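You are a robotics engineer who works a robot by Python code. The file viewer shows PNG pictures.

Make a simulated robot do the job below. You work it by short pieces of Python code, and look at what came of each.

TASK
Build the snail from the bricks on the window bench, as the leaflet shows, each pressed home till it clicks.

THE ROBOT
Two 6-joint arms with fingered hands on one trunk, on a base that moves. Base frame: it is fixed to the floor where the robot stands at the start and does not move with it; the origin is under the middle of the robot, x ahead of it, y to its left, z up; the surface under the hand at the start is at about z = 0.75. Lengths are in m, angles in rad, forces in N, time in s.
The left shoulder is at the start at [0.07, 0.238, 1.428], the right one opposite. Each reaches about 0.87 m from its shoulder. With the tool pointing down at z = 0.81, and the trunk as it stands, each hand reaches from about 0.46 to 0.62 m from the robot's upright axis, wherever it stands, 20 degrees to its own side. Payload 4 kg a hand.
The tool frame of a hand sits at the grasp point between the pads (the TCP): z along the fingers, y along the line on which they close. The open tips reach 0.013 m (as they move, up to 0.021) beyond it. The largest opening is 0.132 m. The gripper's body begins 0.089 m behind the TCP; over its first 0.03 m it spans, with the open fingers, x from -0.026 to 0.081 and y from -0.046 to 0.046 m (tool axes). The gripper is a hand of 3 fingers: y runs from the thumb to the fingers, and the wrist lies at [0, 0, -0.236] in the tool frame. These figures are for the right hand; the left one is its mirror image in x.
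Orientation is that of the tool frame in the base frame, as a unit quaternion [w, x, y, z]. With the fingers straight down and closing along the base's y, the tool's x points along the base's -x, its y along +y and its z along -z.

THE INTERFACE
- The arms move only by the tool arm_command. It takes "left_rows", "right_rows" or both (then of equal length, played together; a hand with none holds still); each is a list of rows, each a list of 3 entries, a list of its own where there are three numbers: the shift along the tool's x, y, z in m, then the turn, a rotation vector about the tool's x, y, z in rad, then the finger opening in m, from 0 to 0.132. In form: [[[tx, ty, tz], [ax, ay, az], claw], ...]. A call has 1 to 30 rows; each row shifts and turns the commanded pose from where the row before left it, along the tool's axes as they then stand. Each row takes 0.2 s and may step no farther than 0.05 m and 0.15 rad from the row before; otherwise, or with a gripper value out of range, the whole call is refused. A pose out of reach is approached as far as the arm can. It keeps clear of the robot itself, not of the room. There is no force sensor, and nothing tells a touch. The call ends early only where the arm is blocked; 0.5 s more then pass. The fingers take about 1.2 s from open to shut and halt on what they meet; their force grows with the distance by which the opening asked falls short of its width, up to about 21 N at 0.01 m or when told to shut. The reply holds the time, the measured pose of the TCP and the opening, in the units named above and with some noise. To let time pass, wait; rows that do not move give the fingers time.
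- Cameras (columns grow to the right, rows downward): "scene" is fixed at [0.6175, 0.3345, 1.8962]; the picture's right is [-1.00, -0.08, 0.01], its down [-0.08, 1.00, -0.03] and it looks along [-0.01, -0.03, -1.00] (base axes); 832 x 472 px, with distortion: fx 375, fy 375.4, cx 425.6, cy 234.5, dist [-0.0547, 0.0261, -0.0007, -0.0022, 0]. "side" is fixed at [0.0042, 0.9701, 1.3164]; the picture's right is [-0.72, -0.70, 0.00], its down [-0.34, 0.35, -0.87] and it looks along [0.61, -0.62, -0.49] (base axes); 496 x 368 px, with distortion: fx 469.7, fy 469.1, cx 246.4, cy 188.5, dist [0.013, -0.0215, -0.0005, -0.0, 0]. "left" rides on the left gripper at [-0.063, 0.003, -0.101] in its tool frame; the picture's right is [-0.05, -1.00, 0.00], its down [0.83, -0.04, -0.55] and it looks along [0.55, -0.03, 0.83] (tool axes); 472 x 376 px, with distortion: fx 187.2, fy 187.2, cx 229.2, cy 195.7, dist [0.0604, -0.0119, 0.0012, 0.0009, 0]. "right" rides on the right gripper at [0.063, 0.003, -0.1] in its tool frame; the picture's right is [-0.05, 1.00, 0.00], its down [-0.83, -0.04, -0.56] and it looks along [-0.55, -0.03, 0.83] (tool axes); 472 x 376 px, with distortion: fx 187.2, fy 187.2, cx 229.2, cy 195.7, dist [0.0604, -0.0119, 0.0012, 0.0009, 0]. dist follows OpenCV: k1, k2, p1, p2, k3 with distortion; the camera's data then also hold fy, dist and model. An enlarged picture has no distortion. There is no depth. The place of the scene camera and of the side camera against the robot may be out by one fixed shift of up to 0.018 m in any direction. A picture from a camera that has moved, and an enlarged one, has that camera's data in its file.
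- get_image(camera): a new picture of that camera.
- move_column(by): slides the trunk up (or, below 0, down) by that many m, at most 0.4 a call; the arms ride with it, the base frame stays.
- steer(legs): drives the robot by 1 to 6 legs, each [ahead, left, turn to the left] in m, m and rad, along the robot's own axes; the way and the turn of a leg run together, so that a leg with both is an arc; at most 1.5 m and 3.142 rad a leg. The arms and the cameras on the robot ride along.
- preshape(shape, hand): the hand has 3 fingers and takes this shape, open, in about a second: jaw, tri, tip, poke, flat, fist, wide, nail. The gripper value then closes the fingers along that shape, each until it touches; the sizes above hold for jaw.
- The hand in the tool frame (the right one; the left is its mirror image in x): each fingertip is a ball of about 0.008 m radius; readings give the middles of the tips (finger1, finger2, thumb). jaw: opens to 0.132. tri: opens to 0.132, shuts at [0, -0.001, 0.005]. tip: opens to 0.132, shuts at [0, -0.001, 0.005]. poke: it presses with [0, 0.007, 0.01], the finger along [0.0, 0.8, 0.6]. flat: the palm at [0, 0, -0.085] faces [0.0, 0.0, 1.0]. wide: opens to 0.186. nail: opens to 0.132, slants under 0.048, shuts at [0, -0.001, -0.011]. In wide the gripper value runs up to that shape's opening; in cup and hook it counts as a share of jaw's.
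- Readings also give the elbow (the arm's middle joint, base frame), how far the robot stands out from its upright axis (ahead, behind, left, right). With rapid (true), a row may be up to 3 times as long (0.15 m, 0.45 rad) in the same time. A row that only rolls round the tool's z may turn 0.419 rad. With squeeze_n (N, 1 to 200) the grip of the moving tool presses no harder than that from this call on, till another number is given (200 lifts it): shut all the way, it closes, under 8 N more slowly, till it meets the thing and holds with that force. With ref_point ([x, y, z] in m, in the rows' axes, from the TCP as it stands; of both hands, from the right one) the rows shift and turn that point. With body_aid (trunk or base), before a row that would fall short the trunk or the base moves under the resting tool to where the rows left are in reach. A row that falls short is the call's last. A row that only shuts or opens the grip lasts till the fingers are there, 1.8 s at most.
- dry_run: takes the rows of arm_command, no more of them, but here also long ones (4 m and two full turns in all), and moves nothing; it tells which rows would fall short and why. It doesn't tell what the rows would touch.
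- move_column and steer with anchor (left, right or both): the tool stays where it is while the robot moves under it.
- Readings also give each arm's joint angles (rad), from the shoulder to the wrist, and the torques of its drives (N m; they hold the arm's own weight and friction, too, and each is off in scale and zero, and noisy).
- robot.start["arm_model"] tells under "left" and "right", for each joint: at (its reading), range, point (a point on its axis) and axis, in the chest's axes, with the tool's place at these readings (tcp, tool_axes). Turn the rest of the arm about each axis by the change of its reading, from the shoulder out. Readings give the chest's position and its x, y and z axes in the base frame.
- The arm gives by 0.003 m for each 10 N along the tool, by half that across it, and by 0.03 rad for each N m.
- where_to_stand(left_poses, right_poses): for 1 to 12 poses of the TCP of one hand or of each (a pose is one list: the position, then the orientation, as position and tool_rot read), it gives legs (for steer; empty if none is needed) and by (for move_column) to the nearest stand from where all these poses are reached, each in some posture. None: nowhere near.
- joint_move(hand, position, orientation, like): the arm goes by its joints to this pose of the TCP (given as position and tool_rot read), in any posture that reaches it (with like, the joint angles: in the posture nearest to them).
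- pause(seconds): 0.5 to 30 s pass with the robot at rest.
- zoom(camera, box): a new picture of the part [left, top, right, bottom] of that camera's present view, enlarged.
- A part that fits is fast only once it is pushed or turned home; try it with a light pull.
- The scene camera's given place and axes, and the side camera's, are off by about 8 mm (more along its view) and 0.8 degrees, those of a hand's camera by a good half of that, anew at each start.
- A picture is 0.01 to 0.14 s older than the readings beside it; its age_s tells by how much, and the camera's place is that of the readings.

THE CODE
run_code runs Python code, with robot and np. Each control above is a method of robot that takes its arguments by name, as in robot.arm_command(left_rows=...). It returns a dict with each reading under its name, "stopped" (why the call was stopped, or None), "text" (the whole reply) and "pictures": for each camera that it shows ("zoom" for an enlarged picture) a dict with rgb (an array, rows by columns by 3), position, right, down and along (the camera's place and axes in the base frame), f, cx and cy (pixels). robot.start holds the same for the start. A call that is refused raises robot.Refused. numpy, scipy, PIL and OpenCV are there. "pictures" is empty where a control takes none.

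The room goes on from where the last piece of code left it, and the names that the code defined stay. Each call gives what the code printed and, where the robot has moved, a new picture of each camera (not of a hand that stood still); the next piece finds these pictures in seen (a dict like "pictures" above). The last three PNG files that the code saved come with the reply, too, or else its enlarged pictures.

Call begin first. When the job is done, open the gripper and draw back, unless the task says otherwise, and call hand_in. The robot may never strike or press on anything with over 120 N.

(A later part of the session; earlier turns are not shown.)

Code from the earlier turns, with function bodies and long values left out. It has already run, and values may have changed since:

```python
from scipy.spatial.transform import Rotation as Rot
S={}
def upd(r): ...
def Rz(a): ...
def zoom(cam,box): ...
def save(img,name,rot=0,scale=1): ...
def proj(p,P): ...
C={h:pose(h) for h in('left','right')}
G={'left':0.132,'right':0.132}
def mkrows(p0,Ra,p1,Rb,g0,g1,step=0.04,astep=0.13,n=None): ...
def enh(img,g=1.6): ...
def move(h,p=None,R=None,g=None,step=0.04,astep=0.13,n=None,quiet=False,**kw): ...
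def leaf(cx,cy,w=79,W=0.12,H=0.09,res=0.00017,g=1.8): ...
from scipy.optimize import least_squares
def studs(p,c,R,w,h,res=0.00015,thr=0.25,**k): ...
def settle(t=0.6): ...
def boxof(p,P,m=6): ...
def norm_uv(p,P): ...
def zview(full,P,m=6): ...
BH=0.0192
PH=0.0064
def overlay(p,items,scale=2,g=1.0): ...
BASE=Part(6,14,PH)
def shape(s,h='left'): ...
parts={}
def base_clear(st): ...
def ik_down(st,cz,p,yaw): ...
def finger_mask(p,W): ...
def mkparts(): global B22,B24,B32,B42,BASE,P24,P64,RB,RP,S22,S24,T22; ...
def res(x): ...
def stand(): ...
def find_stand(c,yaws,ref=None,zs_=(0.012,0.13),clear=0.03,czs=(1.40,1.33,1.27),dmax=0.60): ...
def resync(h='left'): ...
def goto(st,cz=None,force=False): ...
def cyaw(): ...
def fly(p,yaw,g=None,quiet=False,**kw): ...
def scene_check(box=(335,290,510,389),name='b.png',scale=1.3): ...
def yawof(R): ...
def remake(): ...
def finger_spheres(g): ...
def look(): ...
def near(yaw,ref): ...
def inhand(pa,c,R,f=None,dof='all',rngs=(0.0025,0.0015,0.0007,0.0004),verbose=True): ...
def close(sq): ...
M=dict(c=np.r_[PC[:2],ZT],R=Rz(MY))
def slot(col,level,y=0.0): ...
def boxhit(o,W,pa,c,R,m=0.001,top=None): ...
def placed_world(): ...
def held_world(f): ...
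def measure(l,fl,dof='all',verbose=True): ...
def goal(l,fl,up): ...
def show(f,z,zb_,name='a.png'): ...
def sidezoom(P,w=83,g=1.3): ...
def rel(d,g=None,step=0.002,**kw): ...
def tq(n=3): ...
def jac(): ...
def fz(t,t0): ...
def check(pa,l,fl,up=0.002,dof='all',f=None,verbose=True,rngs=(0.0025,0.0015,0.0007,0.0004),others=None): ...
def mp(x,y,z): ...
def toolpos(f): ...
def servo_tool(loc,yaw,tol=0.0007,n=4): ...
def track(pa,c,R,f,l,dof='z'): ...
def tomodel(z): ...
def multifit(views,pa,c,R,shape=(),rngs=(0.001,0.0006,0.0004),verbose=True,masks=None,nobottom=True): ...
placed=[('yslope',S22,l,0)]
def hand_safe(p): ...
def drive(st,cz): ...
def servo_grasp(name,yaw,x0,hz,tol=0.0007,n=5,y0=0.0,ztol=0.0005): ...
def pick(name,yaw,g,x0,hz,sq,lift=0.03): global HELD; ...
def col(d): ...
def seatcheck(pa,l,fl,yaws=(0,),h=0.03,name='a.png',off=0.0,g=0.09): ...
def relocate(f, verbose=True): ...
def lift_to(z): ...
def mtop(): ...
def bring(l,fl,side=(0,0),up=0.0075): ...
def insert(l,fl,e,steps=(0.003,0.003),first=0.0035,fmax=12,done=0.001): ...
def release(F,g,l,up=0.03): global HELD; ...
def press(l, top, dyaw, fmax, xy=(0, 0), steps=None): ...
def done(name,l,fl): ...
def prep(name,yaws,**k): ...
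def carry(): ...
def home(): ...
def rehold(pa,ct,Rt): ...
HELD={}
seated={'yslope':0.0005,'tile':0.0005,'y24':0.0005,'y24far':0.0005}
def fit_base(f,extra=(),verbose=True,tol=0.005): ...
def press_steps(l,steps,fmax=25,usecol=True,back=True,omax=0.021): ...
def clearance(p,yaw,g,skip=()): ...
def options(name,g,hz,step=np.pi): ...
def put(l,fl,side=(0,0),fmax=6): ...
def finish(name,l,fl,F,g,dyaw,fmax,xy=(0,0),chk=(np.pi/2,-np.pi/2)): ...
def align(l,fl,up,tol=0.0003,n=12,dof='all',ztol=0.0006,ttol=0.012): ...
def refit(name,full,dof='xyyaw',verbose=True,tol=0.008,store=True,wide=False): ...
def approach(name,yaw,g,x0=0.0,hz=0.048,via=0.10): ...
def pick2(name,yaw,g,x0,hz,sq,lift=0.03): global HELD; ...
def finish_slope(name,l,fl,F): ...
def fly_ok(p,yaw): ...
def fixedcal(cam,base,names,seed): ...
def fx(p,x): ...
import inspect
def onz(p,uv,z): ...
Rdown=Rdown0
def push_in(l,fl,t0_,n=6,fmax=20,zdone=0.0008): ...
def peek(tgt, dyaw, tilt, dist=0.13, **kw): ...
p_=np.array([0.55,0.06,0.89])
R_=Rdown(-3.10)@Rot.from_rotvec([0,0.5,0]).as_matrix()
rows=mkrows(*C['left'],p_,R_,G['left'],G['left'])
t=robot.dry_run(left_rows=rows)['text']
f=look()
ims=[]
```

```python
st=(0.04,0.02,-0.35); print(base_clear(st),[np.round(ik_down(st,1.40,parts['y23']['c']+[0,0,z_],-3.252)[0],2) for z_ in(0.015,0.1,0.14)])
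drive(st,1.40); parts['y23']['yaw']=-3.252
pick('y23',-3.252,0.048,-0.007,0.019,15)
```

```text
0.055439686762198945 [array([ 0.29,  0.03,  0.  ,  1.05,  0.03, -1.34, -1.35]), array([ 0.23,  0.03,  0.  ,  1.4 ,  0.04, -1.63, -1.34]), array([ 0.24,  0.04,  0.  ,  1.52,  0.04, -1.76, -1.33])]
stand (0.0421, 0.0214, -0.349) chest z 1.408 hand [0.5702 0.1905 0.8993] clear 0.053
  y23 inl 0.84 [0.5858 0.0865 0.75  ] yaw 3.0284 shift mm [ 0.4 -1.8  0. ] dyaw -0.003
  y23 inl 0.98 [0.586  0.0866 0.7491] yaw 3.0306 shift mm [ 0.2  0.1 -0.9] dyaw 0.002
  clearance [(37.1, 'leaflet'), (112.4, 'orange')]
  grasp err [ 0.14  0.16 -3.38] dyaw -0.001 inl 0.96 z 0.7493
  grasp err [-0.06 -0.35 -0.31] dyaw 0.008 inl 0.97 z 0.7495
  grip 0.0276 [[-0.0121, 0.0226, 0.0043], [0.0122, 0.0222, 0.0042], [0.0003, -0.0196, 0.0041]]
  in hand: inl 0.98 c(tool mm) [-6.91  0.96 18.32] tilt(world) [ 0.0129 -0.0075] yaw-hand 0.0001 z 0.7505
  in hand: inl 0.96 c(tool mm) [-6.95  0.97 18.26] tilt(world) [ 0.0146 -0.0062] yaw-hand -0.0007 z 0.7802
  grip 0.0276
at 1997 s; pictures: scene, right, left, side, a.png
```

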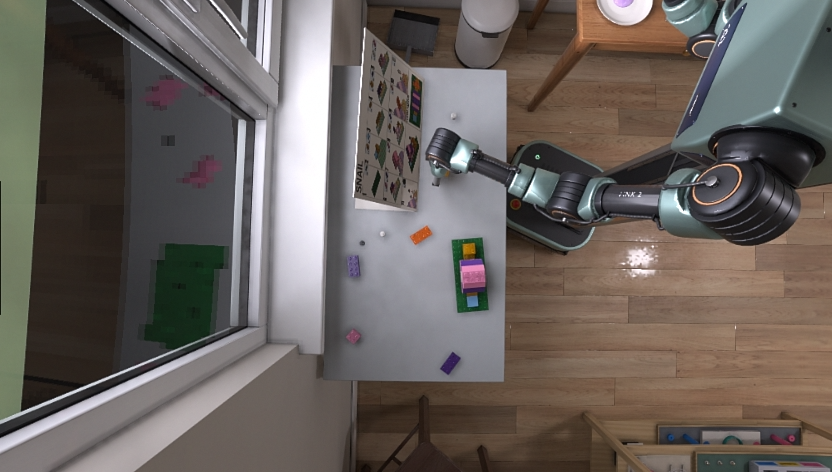

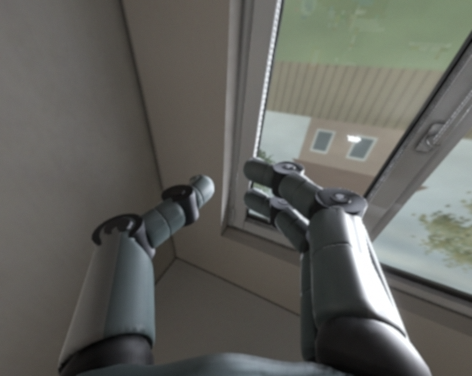

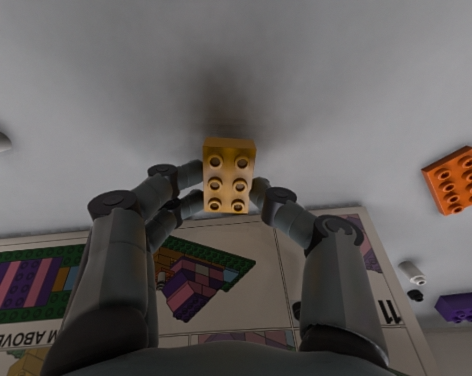

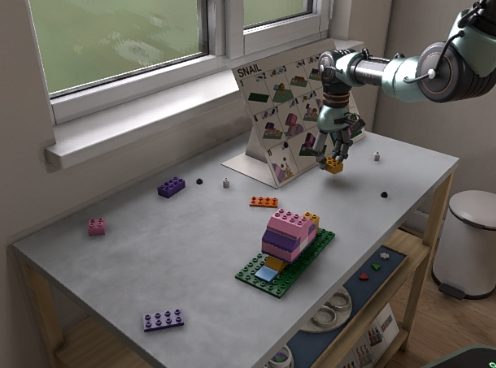

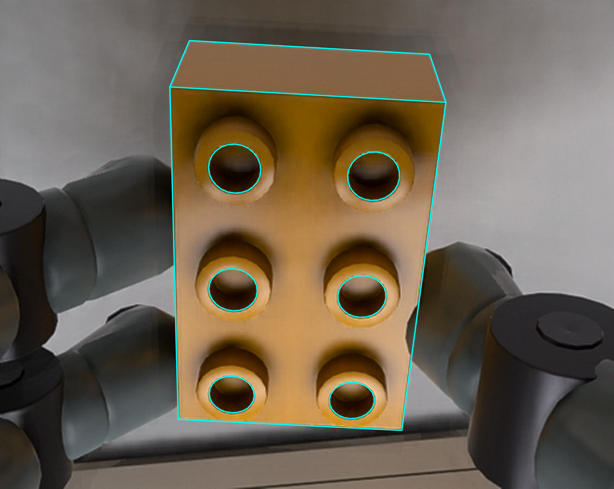

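```python
home()
l=slot(12,2*BH+0.0009); fl=0
f,z,zb_,e,er=bring(l,fl); show(f,z,zb_)
save(sidezoom(mp(*(l+[0,0,0.0])),w=83),'b.png',scale=1.6)
```

```text
stand (-0.0006, 0.1052, -0.1) chest z 1.4076 hand [0.4707 0.3971 0.8996] clear 0.114
  base: 16/16 rms 0.114 [0.4643 0.3895 0.7482] yaw -1.3924 tilt [0.0018 0.0027]
  part vs slot mm [ 1.13 -0.07 67.5 ] rot [ 0.0171 -0.0019  0.0002] inl 0.94 in tool [-6.93  0.56 18.72]
  base: 6/6 rms 0.027 [0.4645 0.3892 0.7505] yaw -1.3905 tilt [0.0004 0.001 ]
Traceback (most recent call last):
  File "code63", line 19, in bring
    return align(l,fl,up,tol=0.00025,ztol=0.001,ttol=0.012,n=14)
  File "code81", line 7, in align
    f,z,zb_,e,er=measure(l,fl,dof,verbose=(i==0))
                 ~~~~~~~^^^^^^^^^^^^^^^^^^^^^^^^^
  File "code36", line 29, in measure
    f=look(); zb_=fit_base(f,[held_world(f)],verbose=verbose)
                  ~~~~~~~~^^^^^^^^^^^^^^^^^^^^^^^^^^^^^^^^^^^
  File "code75", line 36, in fit_base
    assert len(A)>=7 and len(A)>0.45*len(L) and rms<0.2,'bad base fit'
           ^^^^^^^^^^^^^^^^^^^^^^^^^^^^^^^^^^^^^^^^^^^^
AssertionError: bad base fit
at 2009 s; pictures: scene, right, left, side, 4177_zoom.png, 4178_zoom.png, 4182_zoom.png
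```

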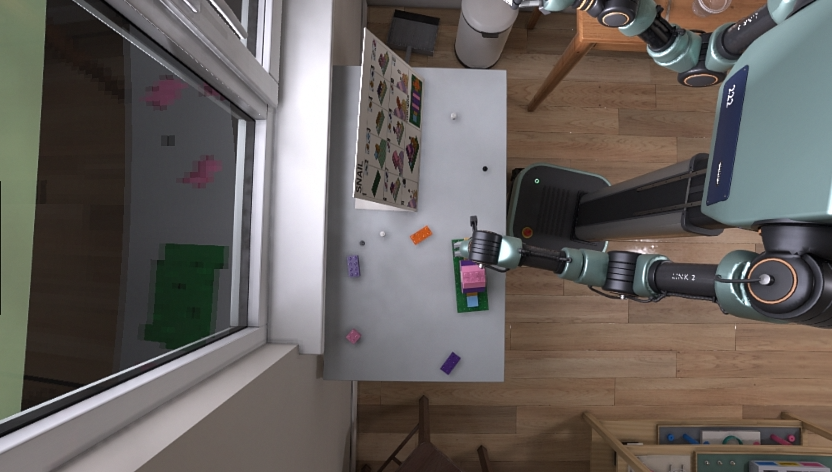

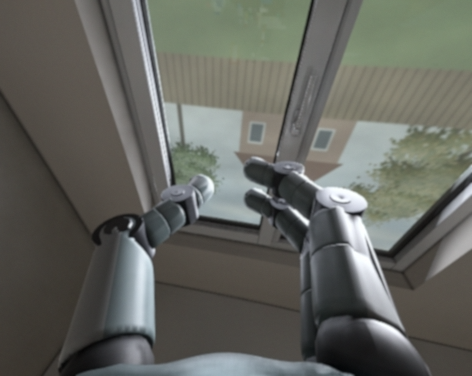

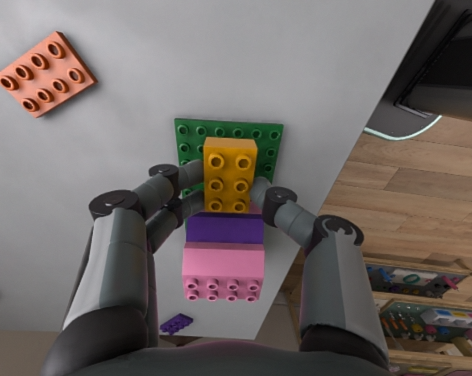

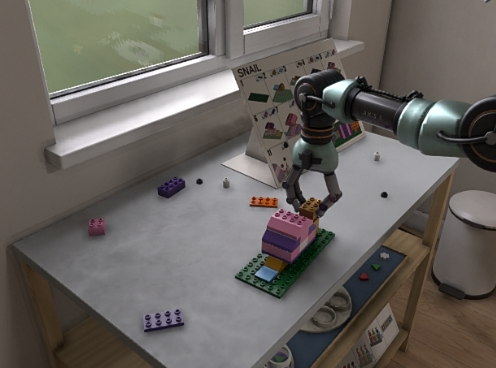

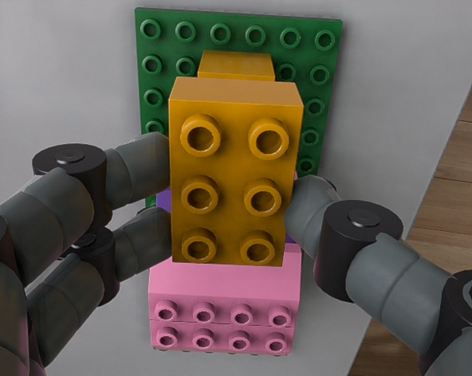

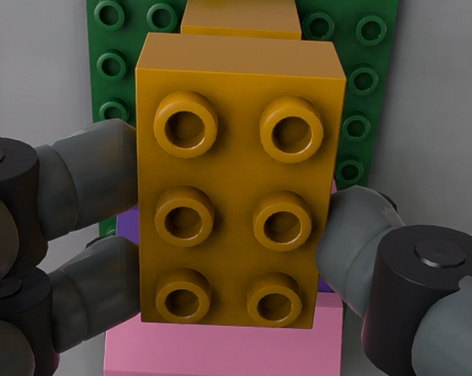

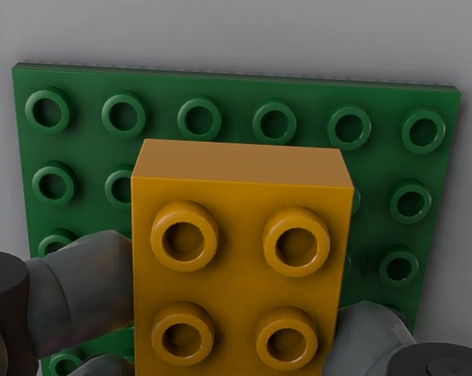

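```python
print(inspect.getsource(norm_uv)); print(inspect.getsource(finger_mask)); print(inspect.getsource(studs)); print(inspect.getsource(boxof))
fit_base_old=fit_base
FB=dict(vmax=312,elev=0.40,mg=0.0035,nmin=7)
def fit_base(f,extra=(),verbose=True,tol=0.005):
    c,R=M['c'],M['R']; f['tips']=S['left_fingertips']
    L=[BASE.studs]; own=[-np.ones(len(BASE.studs))]
    for k,(n,pa,l_,fl) in enumerate(placed):
        if n in seated and len(pa.studs): L.append(pa.studs@Rz(np.pi*fl).T+l_+[0,0,seated[n]]); own.append(np.full(len(pa.studs),k))
    L=np.vstack(L); own=np.concatenate(own); W=L@R.T+c; ok=np.ones(len(W),bool); pw=placed_world(); m_=FB['mg']
    for d in([m_,0,0],[-m_,0,0],[0,m_,0],[0,-m_,0]):
        ok&=finger_mask(f,W+d)
        for k,(pa,cc,RR) in enumerate(pw): ok&=~boxhit(f['position'],W+d+[0,0,0.0008],pa,cc,RR)|(own==k)
        for pa,cc,RR in extra: ok&=~boxhit(f['position'],W+d,pa,cc,RR)
    uv=proj(f,W); dv=W-f['position']; ok&=(uv[:,1]>10)&(uv[:,1]<FB['vmax'])&(uv[:,0]>10)&(uv[:,0]<460)&(-dv[:,2]/np.linalg.norm(dv,axis=1)>FB['elev'])
    L=L[ok]; W=W[ok]; uv=uv[ok]
    # groups by picture place
    grp=np.zeros(len(L),int); ext=(uv.max(0)-uv.min(0))/[472,376]
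    if ext.max()>0.3:
        a=int(ext.argmax()); grp=(uv[:,a]>(uv[:,a].max()+uv[:,a].min())/2).astype(int)
    Z={g_:zview(f,W[grp==g_],m=12) for g_ in np.unique(grp)}; lev=np.round(L[:,2]/0.002)
    for it,tl in enumerate((tol,0.0012,0.0008)):
        obs=[]
        for g_,z in Z.items():
          for k in np.unique(lev[grp==g_]):
            pts=L[(lev==k)&(grp==g_)]; mid=(pts.max(0)+pts.min(0))/2; ex=pts.max(0)-pts.min(0)+0.014+2*tl
            P,pk,img=studs(z,c+R@mid,R,ex[0],ex[1],thr=0.4,res=0.00015)
            if len(P)==0: continue
            u=proj(z,P); mg=0.004*z['f']/np.mean((P-z['position'])@z['along']); P=P[(u[:,0]>mg)&(u[:,0]<472-mg)&(u[:,1]>mg)&(u[:,1]<376-mg)]
            if len(P)==0: continue
            D=np.linalg.norm((pts@R.T+c)[:,None]-P[None],axis=2); m=D.min(1)<tl
            if m.any(): obs.append((z,pts[m],norm_uv(z,P[D.argmin(1)[m]])))
        nA=sum(len(o[1]) for o in obs); free=[0,1,5] if it==0 else list(range(6))
        def app(x):
            y=np.zeros(6);y[free]=x; return c+y[:3],Rot.from_rotvec(y[3:]).as_matrix()@R
        def res(x):
            c2,R2=app(x); out=[R2[:2,2]*20]
            for z,A,N in obs:
                Wp=A@R2.T+c2; d=(Wp-z['position'])@z['along']; out.append(((norm_uv(z,Wp)-N)*d[:,None]).ravel()*1000)
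            return np.concatenate(out)
        s=least_squares(res,np.zeros(len(free)),loss='soft_l1',f_scale=0.1,x_scale=0.001); c,R=app(s.x)
    rms=np.sqrt((s.fun**2).mean())
    if verbose: print('  base: %d/%d rms %.3f'%(nA,len(L),rms),c,'yaw %.4f'%yawof(R),'tilt',np.round(Rot.from_matrix(R@Rz(yawof(R)).T).as_rotvec()[:2],4))
    assert nA>=FB['nmin'] and nA>0.45*len(L) and rms<0.22,'bad base fit'
    M['c'],M['R']=c,R
    return Z[min(Z)]
for i in range(2): f,z,zb_,e,er=measure(l,fl)
FB.update(vmax=275,elev=0.55)
try: measure(l,fl)
except AssertionError as ex: print(ex)
FB.update(vmax=312,elev=0.40)
show(f,z,zb_); save(sidezoom(mp(*(l+[0,0,0.0])),w=83),'b.png',scale=1.6)
```

```text
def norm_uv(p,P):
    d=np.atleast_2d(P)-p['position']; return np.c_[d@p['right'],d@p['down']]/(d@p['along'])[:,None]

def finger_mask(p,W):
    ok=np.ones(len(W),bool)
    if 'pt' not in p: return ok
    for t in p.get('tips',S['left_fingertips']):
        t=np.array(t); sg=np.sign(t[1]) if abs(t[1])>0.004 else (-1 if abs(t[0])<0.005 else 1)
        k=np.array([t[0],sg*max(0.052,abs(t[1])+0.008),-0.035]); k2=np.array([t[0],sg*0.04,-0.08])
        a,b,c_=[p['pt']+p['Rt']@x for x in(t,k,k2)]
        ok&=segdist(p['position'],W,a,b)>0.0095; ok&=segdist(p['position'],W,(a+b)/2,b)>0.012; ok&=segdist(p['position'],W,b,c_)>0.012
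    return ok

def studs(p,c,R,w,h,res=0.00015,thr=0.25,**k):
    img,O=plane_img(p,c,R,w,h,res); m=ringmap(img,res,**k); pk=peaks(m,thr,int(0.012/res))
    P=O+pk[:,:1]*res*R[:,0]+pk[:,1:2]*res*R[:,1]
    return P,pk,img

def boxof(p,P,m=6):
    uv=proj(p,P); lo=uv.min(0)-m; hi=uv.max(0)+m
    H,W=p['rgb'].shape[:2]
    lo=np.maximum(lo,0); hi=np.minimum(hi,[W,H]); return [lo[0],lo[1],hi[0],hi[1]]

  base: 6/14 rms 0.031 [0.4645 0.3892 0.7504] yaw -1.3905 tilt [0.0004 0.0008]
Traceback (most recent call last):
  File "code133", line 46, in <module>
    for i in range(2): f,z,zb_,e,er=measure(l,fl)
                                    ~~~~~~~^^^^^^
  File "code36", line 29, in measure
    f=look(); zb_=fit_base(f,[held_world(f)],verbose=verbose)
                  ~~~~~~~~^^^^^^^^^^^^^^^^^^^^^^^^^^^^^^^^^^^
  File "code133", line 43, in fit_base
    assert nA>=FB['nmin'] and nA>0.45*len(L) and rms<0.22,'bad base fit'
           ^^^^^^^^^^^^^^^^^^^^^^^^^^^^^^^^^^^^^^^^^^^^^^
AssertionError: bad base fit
at 2010 s; pictures: scene, side, 4186_zoom.png, 4187_zoom.png
```

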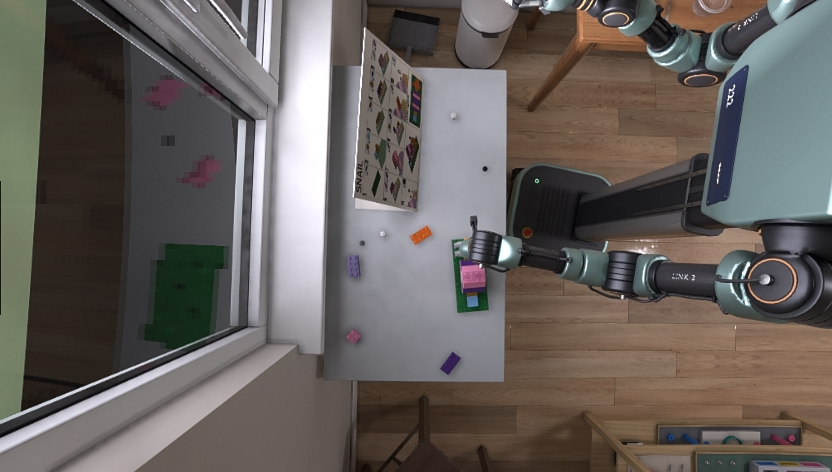

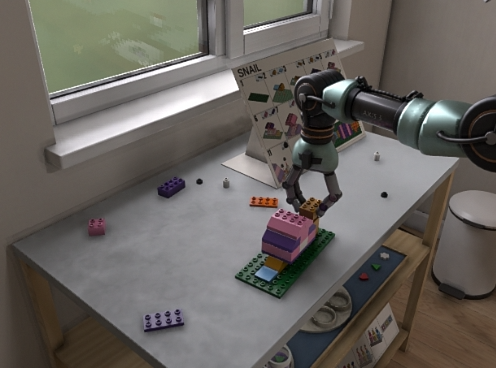

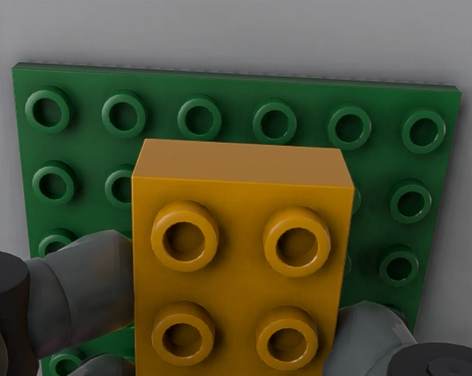

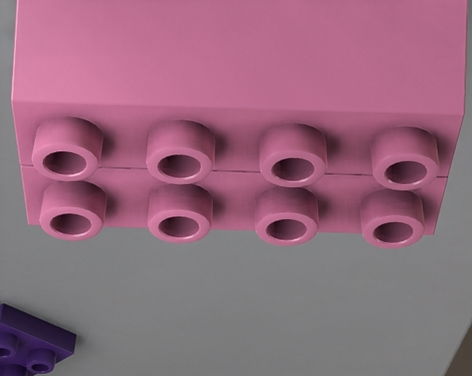

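```python
src=inspect.getsource(fit_base).replace("(tol,0.0012,0.0008)","(tol,0.003,0.0012,0.0008)").replace("free=[0,1,5] if it==0","free=[0,1,2,5] if it==0")
src=src.replace("            if m.any(): obs","            if FB.get('dbg'): print(it,g_,k,len(pts),len(P),np.round(D.min(1)*1000,1))\n            if m.any(): obs")
import linecache
def redefine(src,tag):
    linecache.cache[tag]=(len(src),None,src.splitlines(True),tag); exec(compile(src,tag,'exec'),globals())
redefine(src,'fb2')
FB.update(dbg=True,mg=0.003)
f,z,zb_,e,er=measure(l,fl); FB['dbg']=False
f,z,zb_,e,er=measure(l,fl)
show(f,z,zb_); save(sidezoom(mp(*(l+[0,0,0.0])),w=83),'b.png',scale=1.6)
```

```text
0 0 5.0 9 10 [0.8 0.6 1.1 0.4 0.3 0.3 0.5 0.7 1. ]
0 1 47.0 8 8 [2.1 2.1 2.1 2.2 2.2 2.2 2.1 2.1]
1 0 5.0 9 10 [0.4 0.3 0.4 0.2 0.1 0.  0.1 0.2 0.3]
1 1 47.0 8 8 [0.2 0.2 0.2 0.2 0.1 0.1 0.1 0.1]
2 0 5.0 9 10 [0.3 0.2 0.3 0.2 0.1 0.  0.1 0.1 0.2]
2 1 47.0 8 8 [0.3 0.2 0.2 0.2 0.1 0.1 0.1 0.2]
3 0 5.0 9 10 [0.3 0.2 0.3 0.2 0.1 0.  0.1 0.1 0.2]
3 1 47.0 8 8 [0.3 0.2 0.2 0.2 0.1 0.1 0.1 0.2]
  base: 17/17 rms 0.110 [0.4643 0.3894 0.7493] yaw -1.3899 tilt [-0.0024  0.0044]
  part vs slot mm [ 0.2  -0.57  7.9 ] rot [ 0.0006  0.0097 -0.0028] inl 0.92 in tool [-6.9   0.61 18.56]
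  base: 17/17 rms 0.114 [0.4643 0.3894 0.7493] yaw -1.3897 tilt [-0.0024  0.0048]
  part vs slot mm [ 0.19 -0.56  7.86] rot [ 0.0013  0.0083 -0.0032] inl 0.93 in tool [-6.9   0.61 18.62]
at 2011 s; pictures: scene, side, a.png, b.png
```

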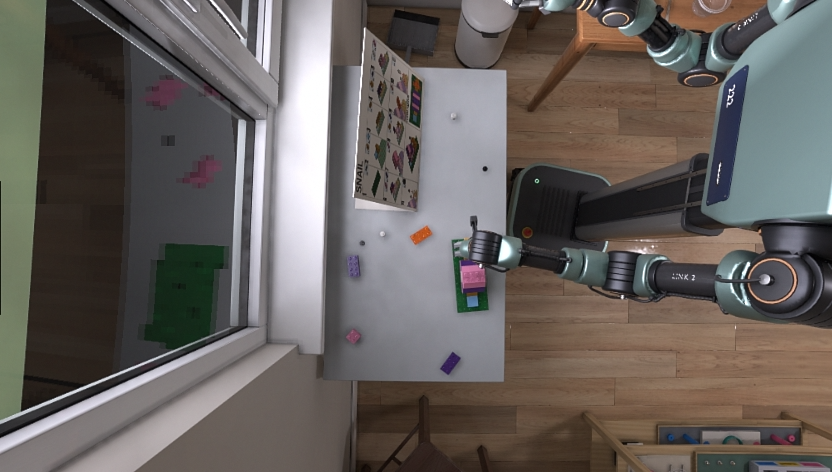

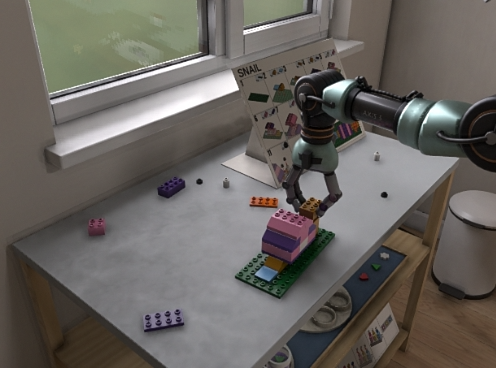

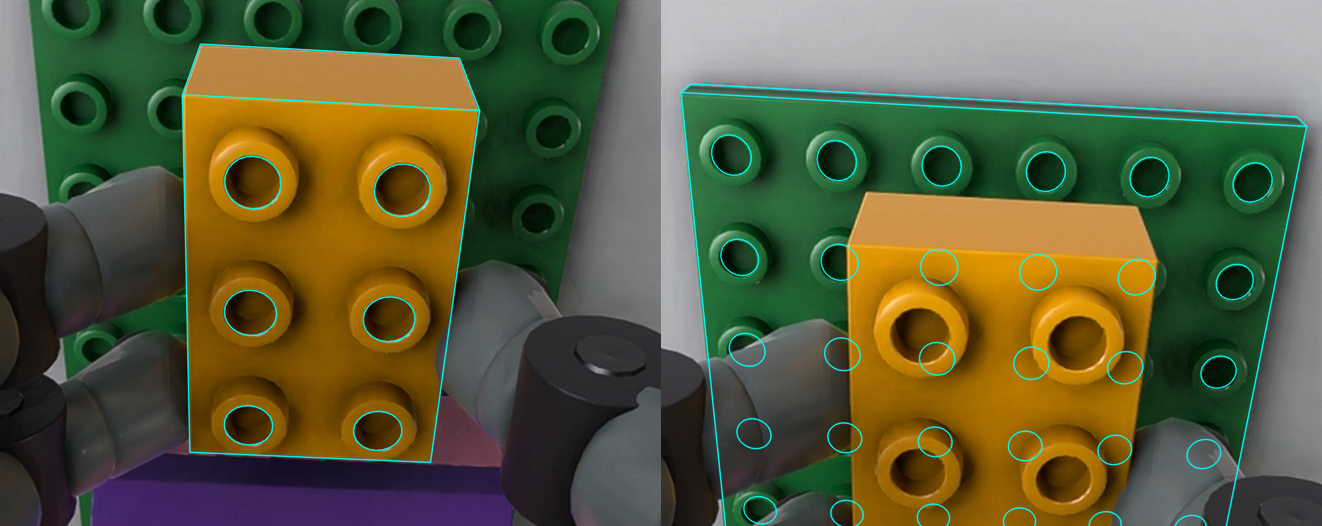

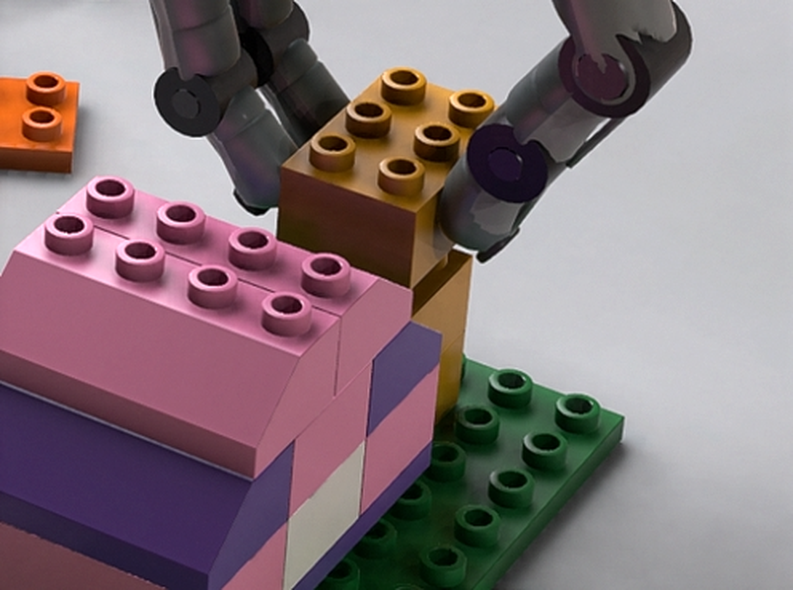

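```python
f,z,zb_,e,er=align(l,fl,0.0075,tol=0.00025,ztol=0.001,n=12)
assert np.abs(e[:2]).max()<0.0004
t0_=tq(2)
f,z,zb_,e,er,tot,F=insert(l,fl,e,first=0.003,steps=(0.003,0.003),fmax=6)
show(f,z,zb_); save(sidezoom(mp(*(l+[0,0,0.0])),w=83),'b.png',scale=1.6)
```

```text
base: 17/17 rms 0.114 [0.4643 0.3894 0.7493] yaw -1.3897 tilt [-0.0025  0.0047]
  part vs slot mm [ 0.59 -0.4   7.88] rot [ 0.0016  0.009  -0.0031] inl 0.92 in tool [-6.9   0.61 18.59]
  part vs slot mm [-0.27 -0.52  6.87] rot [ 0.0016  0.0096 -0.0031] inl 0.92 in tool [-6.9   0.62 18.58]
  part vs slot mm [0.02 0.75 7.94] rot [ 0.0016  0.0089 -0.0028] inl 0.96 in tool [-6.9   0.61 18.6 ]
  part vs slot mm [0.19 0.59 6.82] rot [ 0.0015  0.004  -0.0032] inl 0.96 in tool [-6.91  0.6  18.76]
  part vs slot mm [ 0.06 -0.07  7.  ] rot [ 0.0012  0.0049 -0.0027] inl 0.95 in tool [-6.9   0.6  18.74]
  part vs slot mm [-0.49 -0.29  3.63] rot [ 0.0015  0.0058 -0.0027] inl 0.95 in tool [-6.89  0.59 18.71]
     F~0.0 grip 0.0279
  part vs slot mm [ 0.01 -0.3   2.82] rot [-0.0125  0.0104 -0.0063] inl 0.93 in tool [-6.83  0.46 17.99]
     F~1.9 grip 0.0285
  part vs slot mm [ 0.04 -0.25  2.32] rot [-0.0119  0.0146 -0.0051] inl 0.93 in tool [-6.79  0.17 17.43]
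     F~4.4 grip 0.0293
at 2025 s; pictures: scene, right, left, side, a.png, b.png
```

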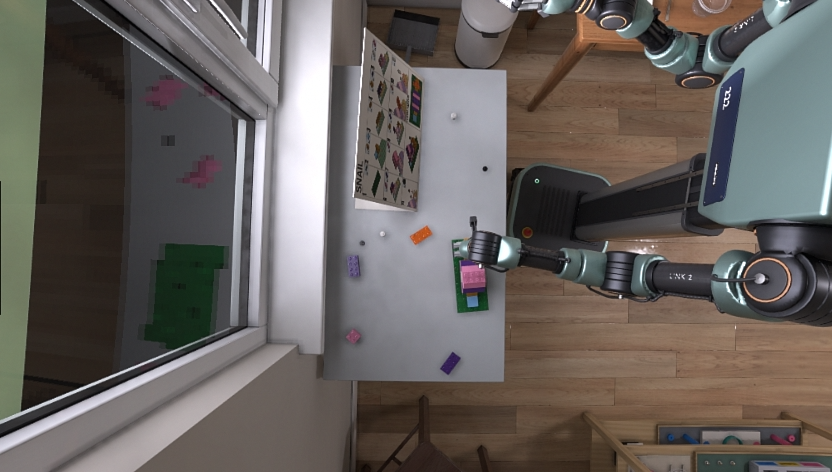

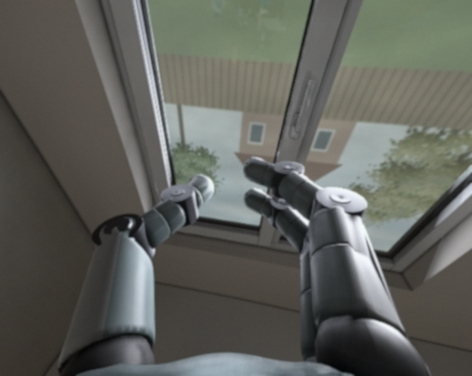

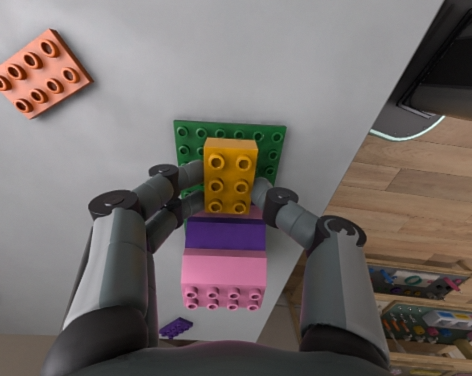

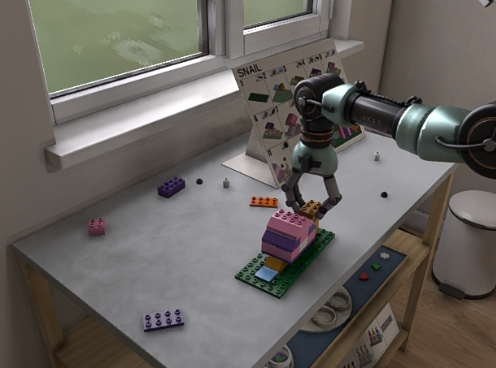

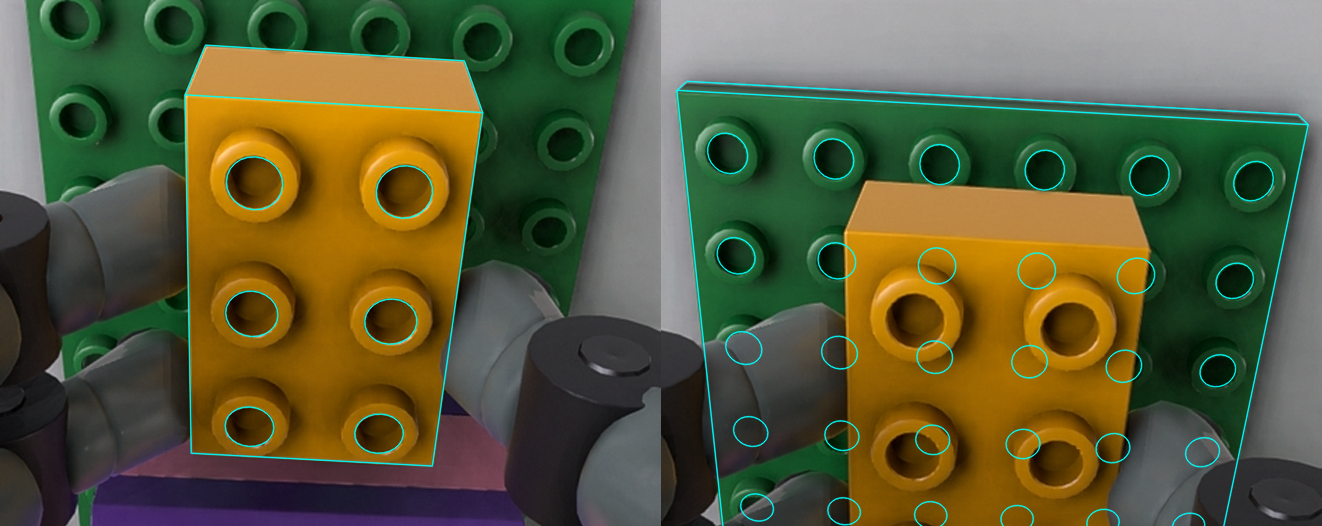

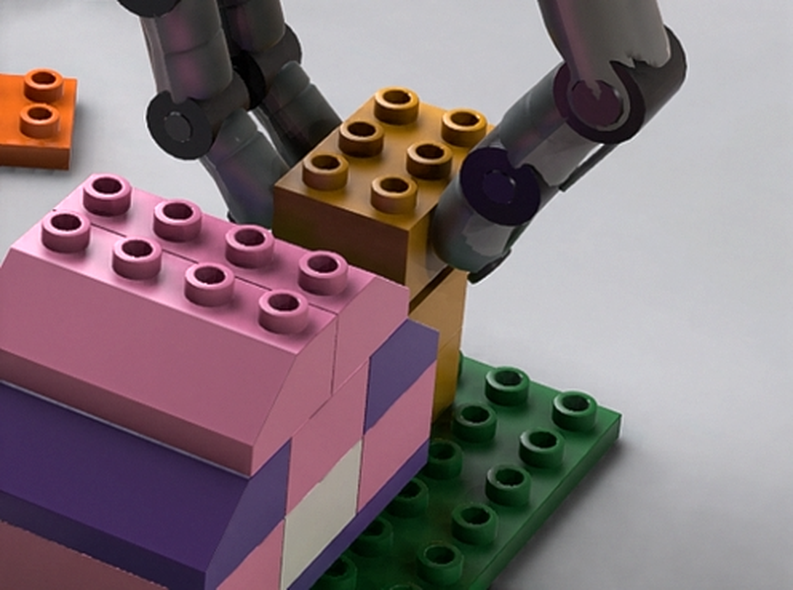

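```python
F,e=push_in(l,fl,t0_,zdone=0.0004,fmax=10,n=3)
assert e[2]<0.003
FB.update(vmax=312,elev=0.40)
finish('y23',l,0,F,0.046,0,18,xy=(-0.008,0))
```

```text
part vs slot mm [ 0.02 -0.26 -0.13] rot [-0.0116  0.009  -0.0046] inl 0.94 in tool [-6.85  0.04 17.39]
     F~5.1 grip 0.0281
  press from [-7.7 -1.1 43.9]
  down 10 tool [-7.5 -1.1 34.6] F~2.0 tipz [4.0, 4.5, 1.9] 
  down 15 tool [-7.5 -0.5 33.8] F~7.8 tipz [2.7, 3.1, 2.2] 
  down 19 tool [-7.5  0.  33. ] F~12.1 tipz [2.5, 2.6, 2.2] 
  down 23 tool [-7.3  0.4 32.2] F~15.4 tipz [1.9, 2.0, 0.6] 
  down 27 tool [-7.2  1.1 31.2] F~20.6 tipz [0.8, 2.0, 0.6] 
  seat: offset mm [ 0.    0.01 -1.02] rot [ 0.0446 -0.0095  0.0001] inl 0.80
  seat: offset mm [ 0.    0.   -0.49] rot [-0.0092 -0.0046 -0.    ] inl 0.90
  multi [-0.14  0.08  0.04] [ 0.0121  0.0017 -0.0057] 0.093
at 2073 s; pictures: scene, right, left, side, a.png, b.png
```

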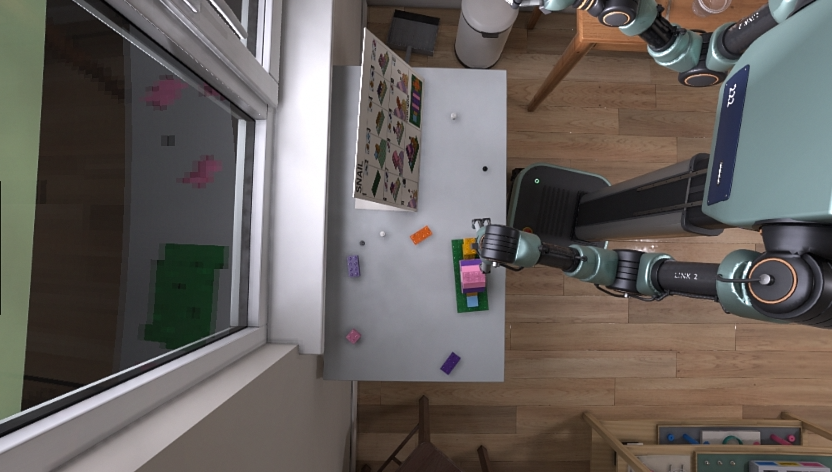

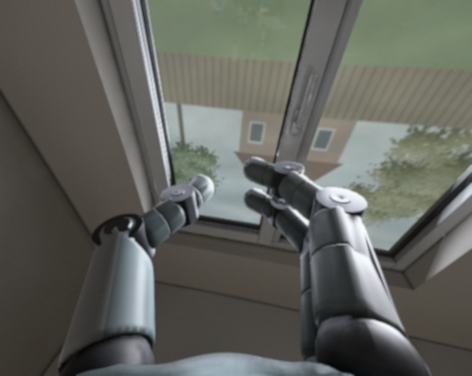

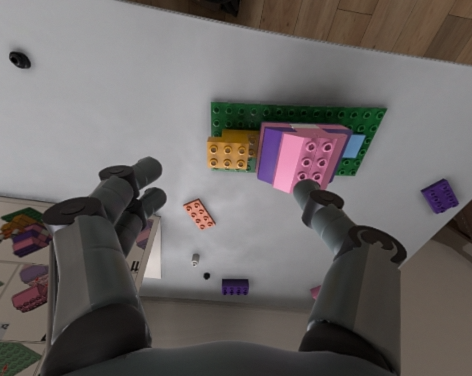

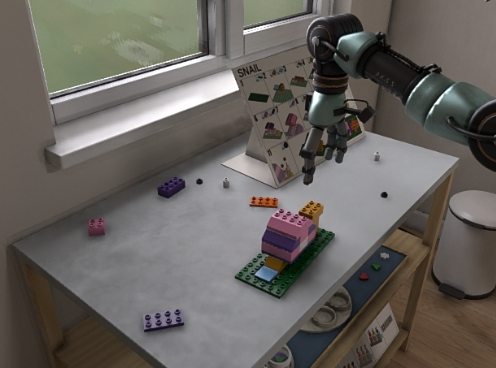

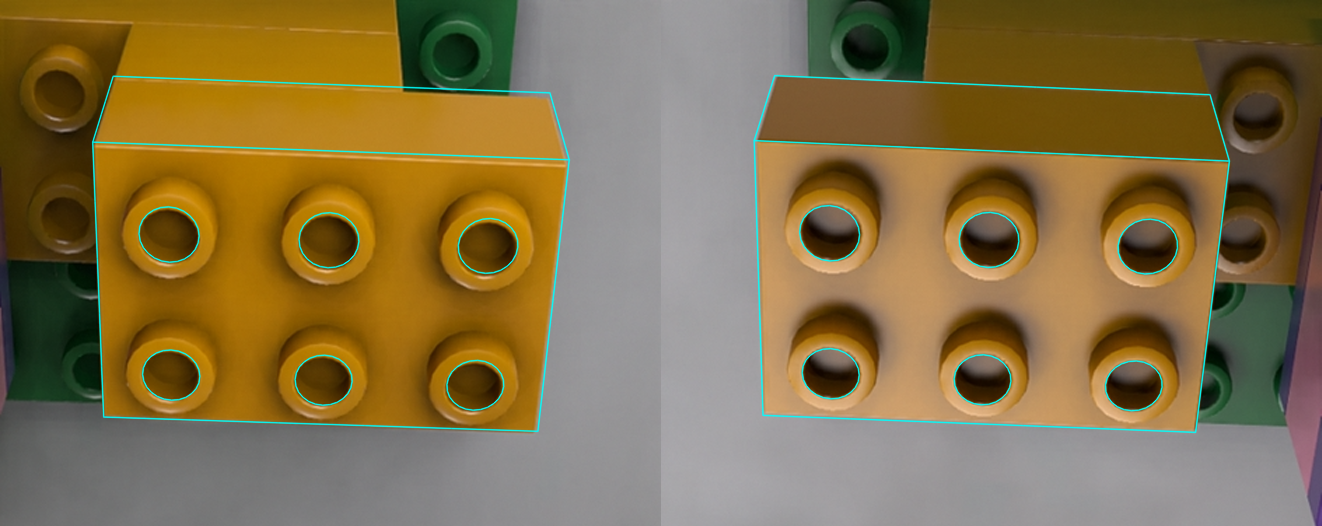

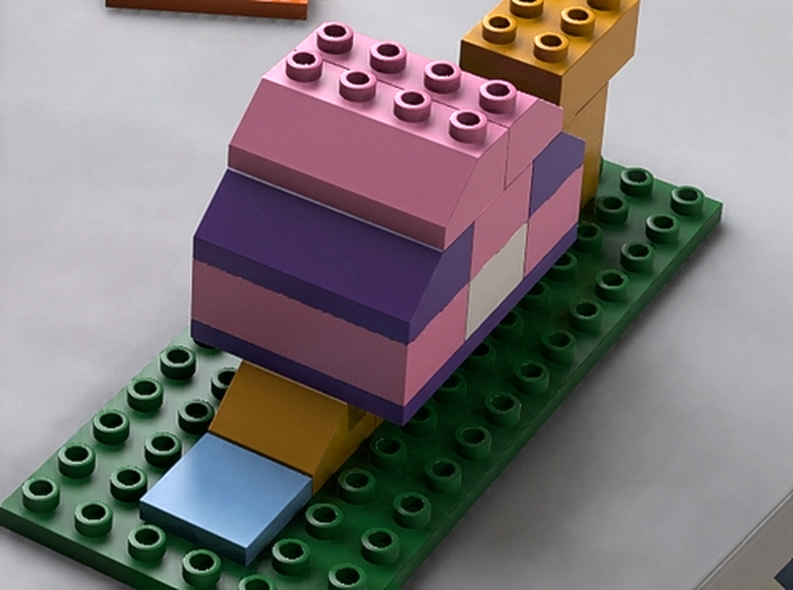

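```python
seated['y23']=-0.0002
P_=type(parts['p24']['pa'])
src=inspect.getsource(bring).replace("my=yawof(M['R'])","my=near(np.arctan2(-R[1,0],-R[0,0]),MY)")
redefine(src,'bring2')
print(find_stand(parts['p24']['c'],[-2.118]))
```

```text
(s, nx, ny, h, kind='box')
(array([ 0.08,  0.16, -0.1 ]), 1.4, -2.118, array([ 0.0405,  0.632 ,  0.    ,  1.0047,  0.6995, -1.1643, -0.8001]))
at 2073 s; pictures: none, as the robot has not moved
```

```python
parts['p24']['pa']=P_(4,2,PH); parts['p24']['yaw']=-2.118
yaw=prep('p24',[-2.118])
v=parts['p24']
fly(v['c']+[0,0,0.10],yaw,quiet=True); shape('nail'); move('left',g=0.043,quiet=True,squeeze_n=200); settle(0.8)
print(S['left_grip_width'],S['left_fingertips'])
f=look(); z,c,R,inl=refit('p24',f,wide=True); yaw=near(v['yaw'],yaw)
fly(v['c']+[0,0,0.03],yaw,quiet=True); f=look(); z,c,R,inl=refit('p24',f)
save(overlay(z,[(v['pa'],c,R)],scale=1.3,g=1.2),'a.png'); save(sidezoom(v['c']+[0,0,0.02],w=110),'b.png',scale=1.6)
```

```text
p24 (array([ 0.08,  0.16, -0.1 ]), 1.4, -2.118, array([ 0.0405,  0.632 ,  0.    ,  1.0047,  0.6995, -1.1643, -0.8001]))
stand (0.0773, 0.1567, -0.099) chest z 1.4089 hand [0.5514 0.4551 0.8993] clear 0.033
0.042 [[-0.0124, 0.029, -0.0114], [0.0123, 0.0298, -0.0102], [0.0006, -0.0308, -0.0121]]
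  p24 inl 0.81 [0.4976 0.6637 0.7486] yaw -2.1150 shift mm [-0.7  1.5 -1.4] dyaw 0.003
  p24 inl 0.96 [0.4983 0.6636 0.7487] yaw -2.1182 shift mm [ 0.7 -0.1 -1.3] dyaw -0.003
at 2087 s; pictures: scene, right, left, side, a.png, b.png
```

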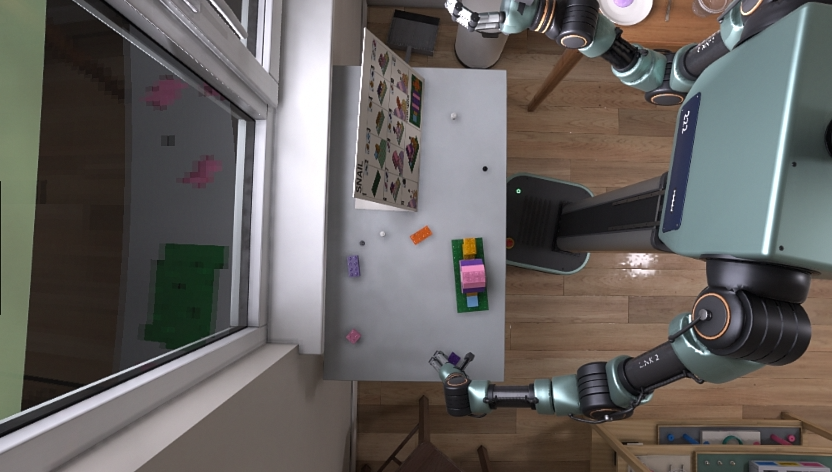

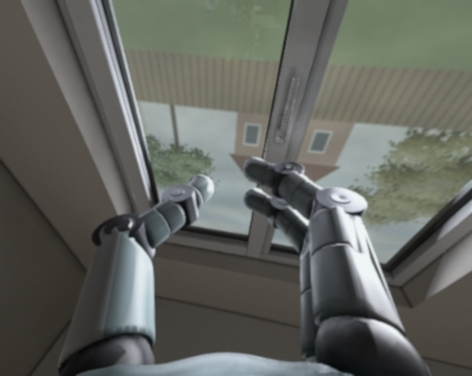

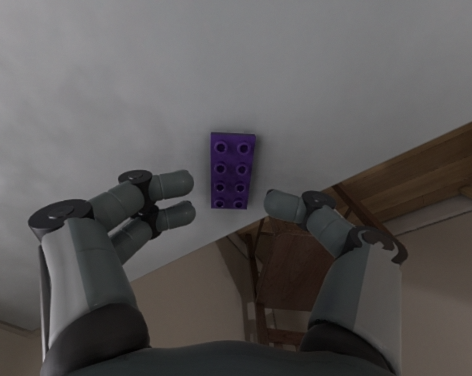

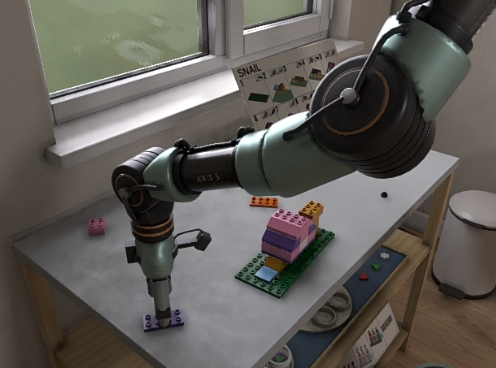

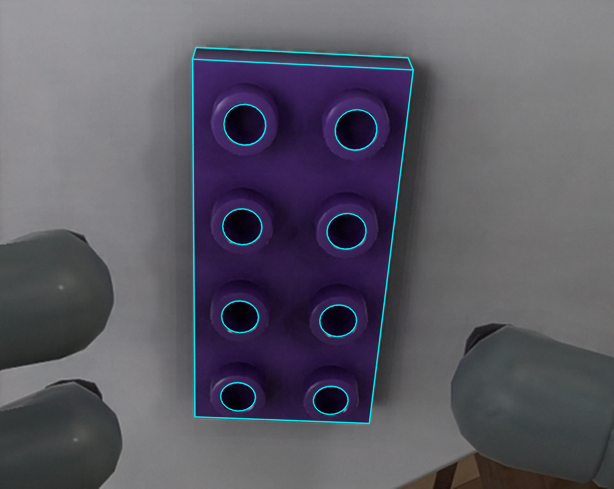

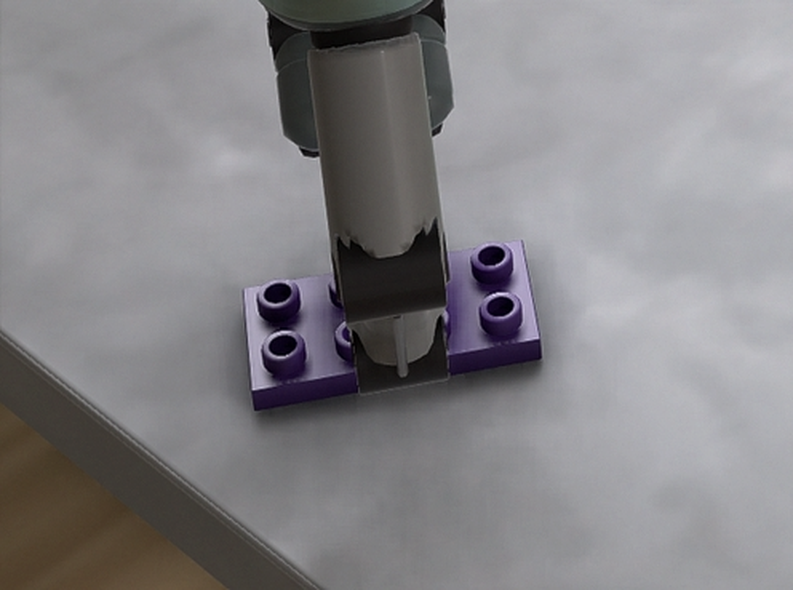

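```python
def nail_pick(name,yaw,sq=5,zt=-0.0032,h0=0.005):
    global HELD
    v=parts[name]; pa=v['pa']
    fly(v['c']+[0,0,h0+0.004],yaw,step=0.008,quiet=True)
    yaw,c,R=servo_grasp(name,yaw,0,h0,tol=0.0006,ztol=0.0015,n=6)
    f=look(); z,c,R,inl=refit(name,f,'xyzyaw',verbose=False,store=False); t0=tq(2)
    col(zt-(f['pt'][2]-c[2])); f=look(); z,c,R,inl=refit(name,f,'xyzyaw',verbose=False,store=False)
    print('  tcp over part',np.round((f['pt']-c)*1000,2),'F~%.1f'%fz(tq(2),t0),S['left_fingertips'])
    close(sq)
    f,z,c,R,ct,Rt,inl=inhand(pa,c,R)
    for d in (0.004,0.006):
        col(d); f,z,c,R,ct,Rt,inl=rehold(pa,ct,Rt)
    rel([0,0,0.016],step=0.004); f,z,c,R,ct,Rt,inl=rehold(pa,ct,Rt)
    HELD=dict(name=name,pa=pa,ct=ct,Rt=Rt); print('  grip',S['left_grip_width'],S['left_fingertips'])
    save(overlay(z,[(pa,c,R)],scale=1.3,g=1.2),'a.png'); save(sidezoom(c,w=83),'b.png',scale=1.6)
nail_pick('p24',yaw)
```

```text
grasp err [-0.3  -1.22 -5.47] dyaw 0.005 inl 0.96 z 0.7491
  grasp err [ 0.32  0.65 -0.04] dyaw -0.003 inl 0.96 z 0.7497
  grasp err [ 0.14 -0.56  0.5 ] dyaw -0.003 inl 0.96 z 0.7492
  tcp over part [ 0.59 -0.12 -2.13] F~2.3 [[-0.0124, 0.029, -0.0114], [0.0123, 0.0298, -0.0102], [0.0006, -0.0308, -0.0121]]
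  grip 0.0281 [[-0.0113, 0.0206, -0.0122], [0.0124, 0.0204, -0.0113], [0.0005, -0.0242, -0.0125]]
  in hand: inl 0.97 c(tool mm) [ 0.19 -1.94 -2.04] tilt(world) [ 0.0079 -0.0029] yaw-hand 0.0032 z 0.7490
  in hand: inl 0.98 c(tool mm) [ 0.19 -1.91  2.17] tilt(world) [ 0.0091 -0.0017] yaw-hand 0.0011 z 0.7486
  in hand: inl 0.98 c(tool mm) [ 0.19 -1.66  2.73] tilt(world) [ 0.0123 -0.0061] yaw-hand 0.0004 z 0.7522
  in hand: inl 0.99 c(tool mm) [ 0.17 -1.64  2.69] tilt(world) [ 0.0144 -0.0042] yaw-hand -0.0006 z 0.7689
  grip 0.0232 [[-0.0115, 0.0183, -0.0093], [0.0122, 0.0197, -0.0098], [-0.0004, -0.0225, -0.011]]
at 2101 s; pictures: scene, left, side, a.png, b.png
```

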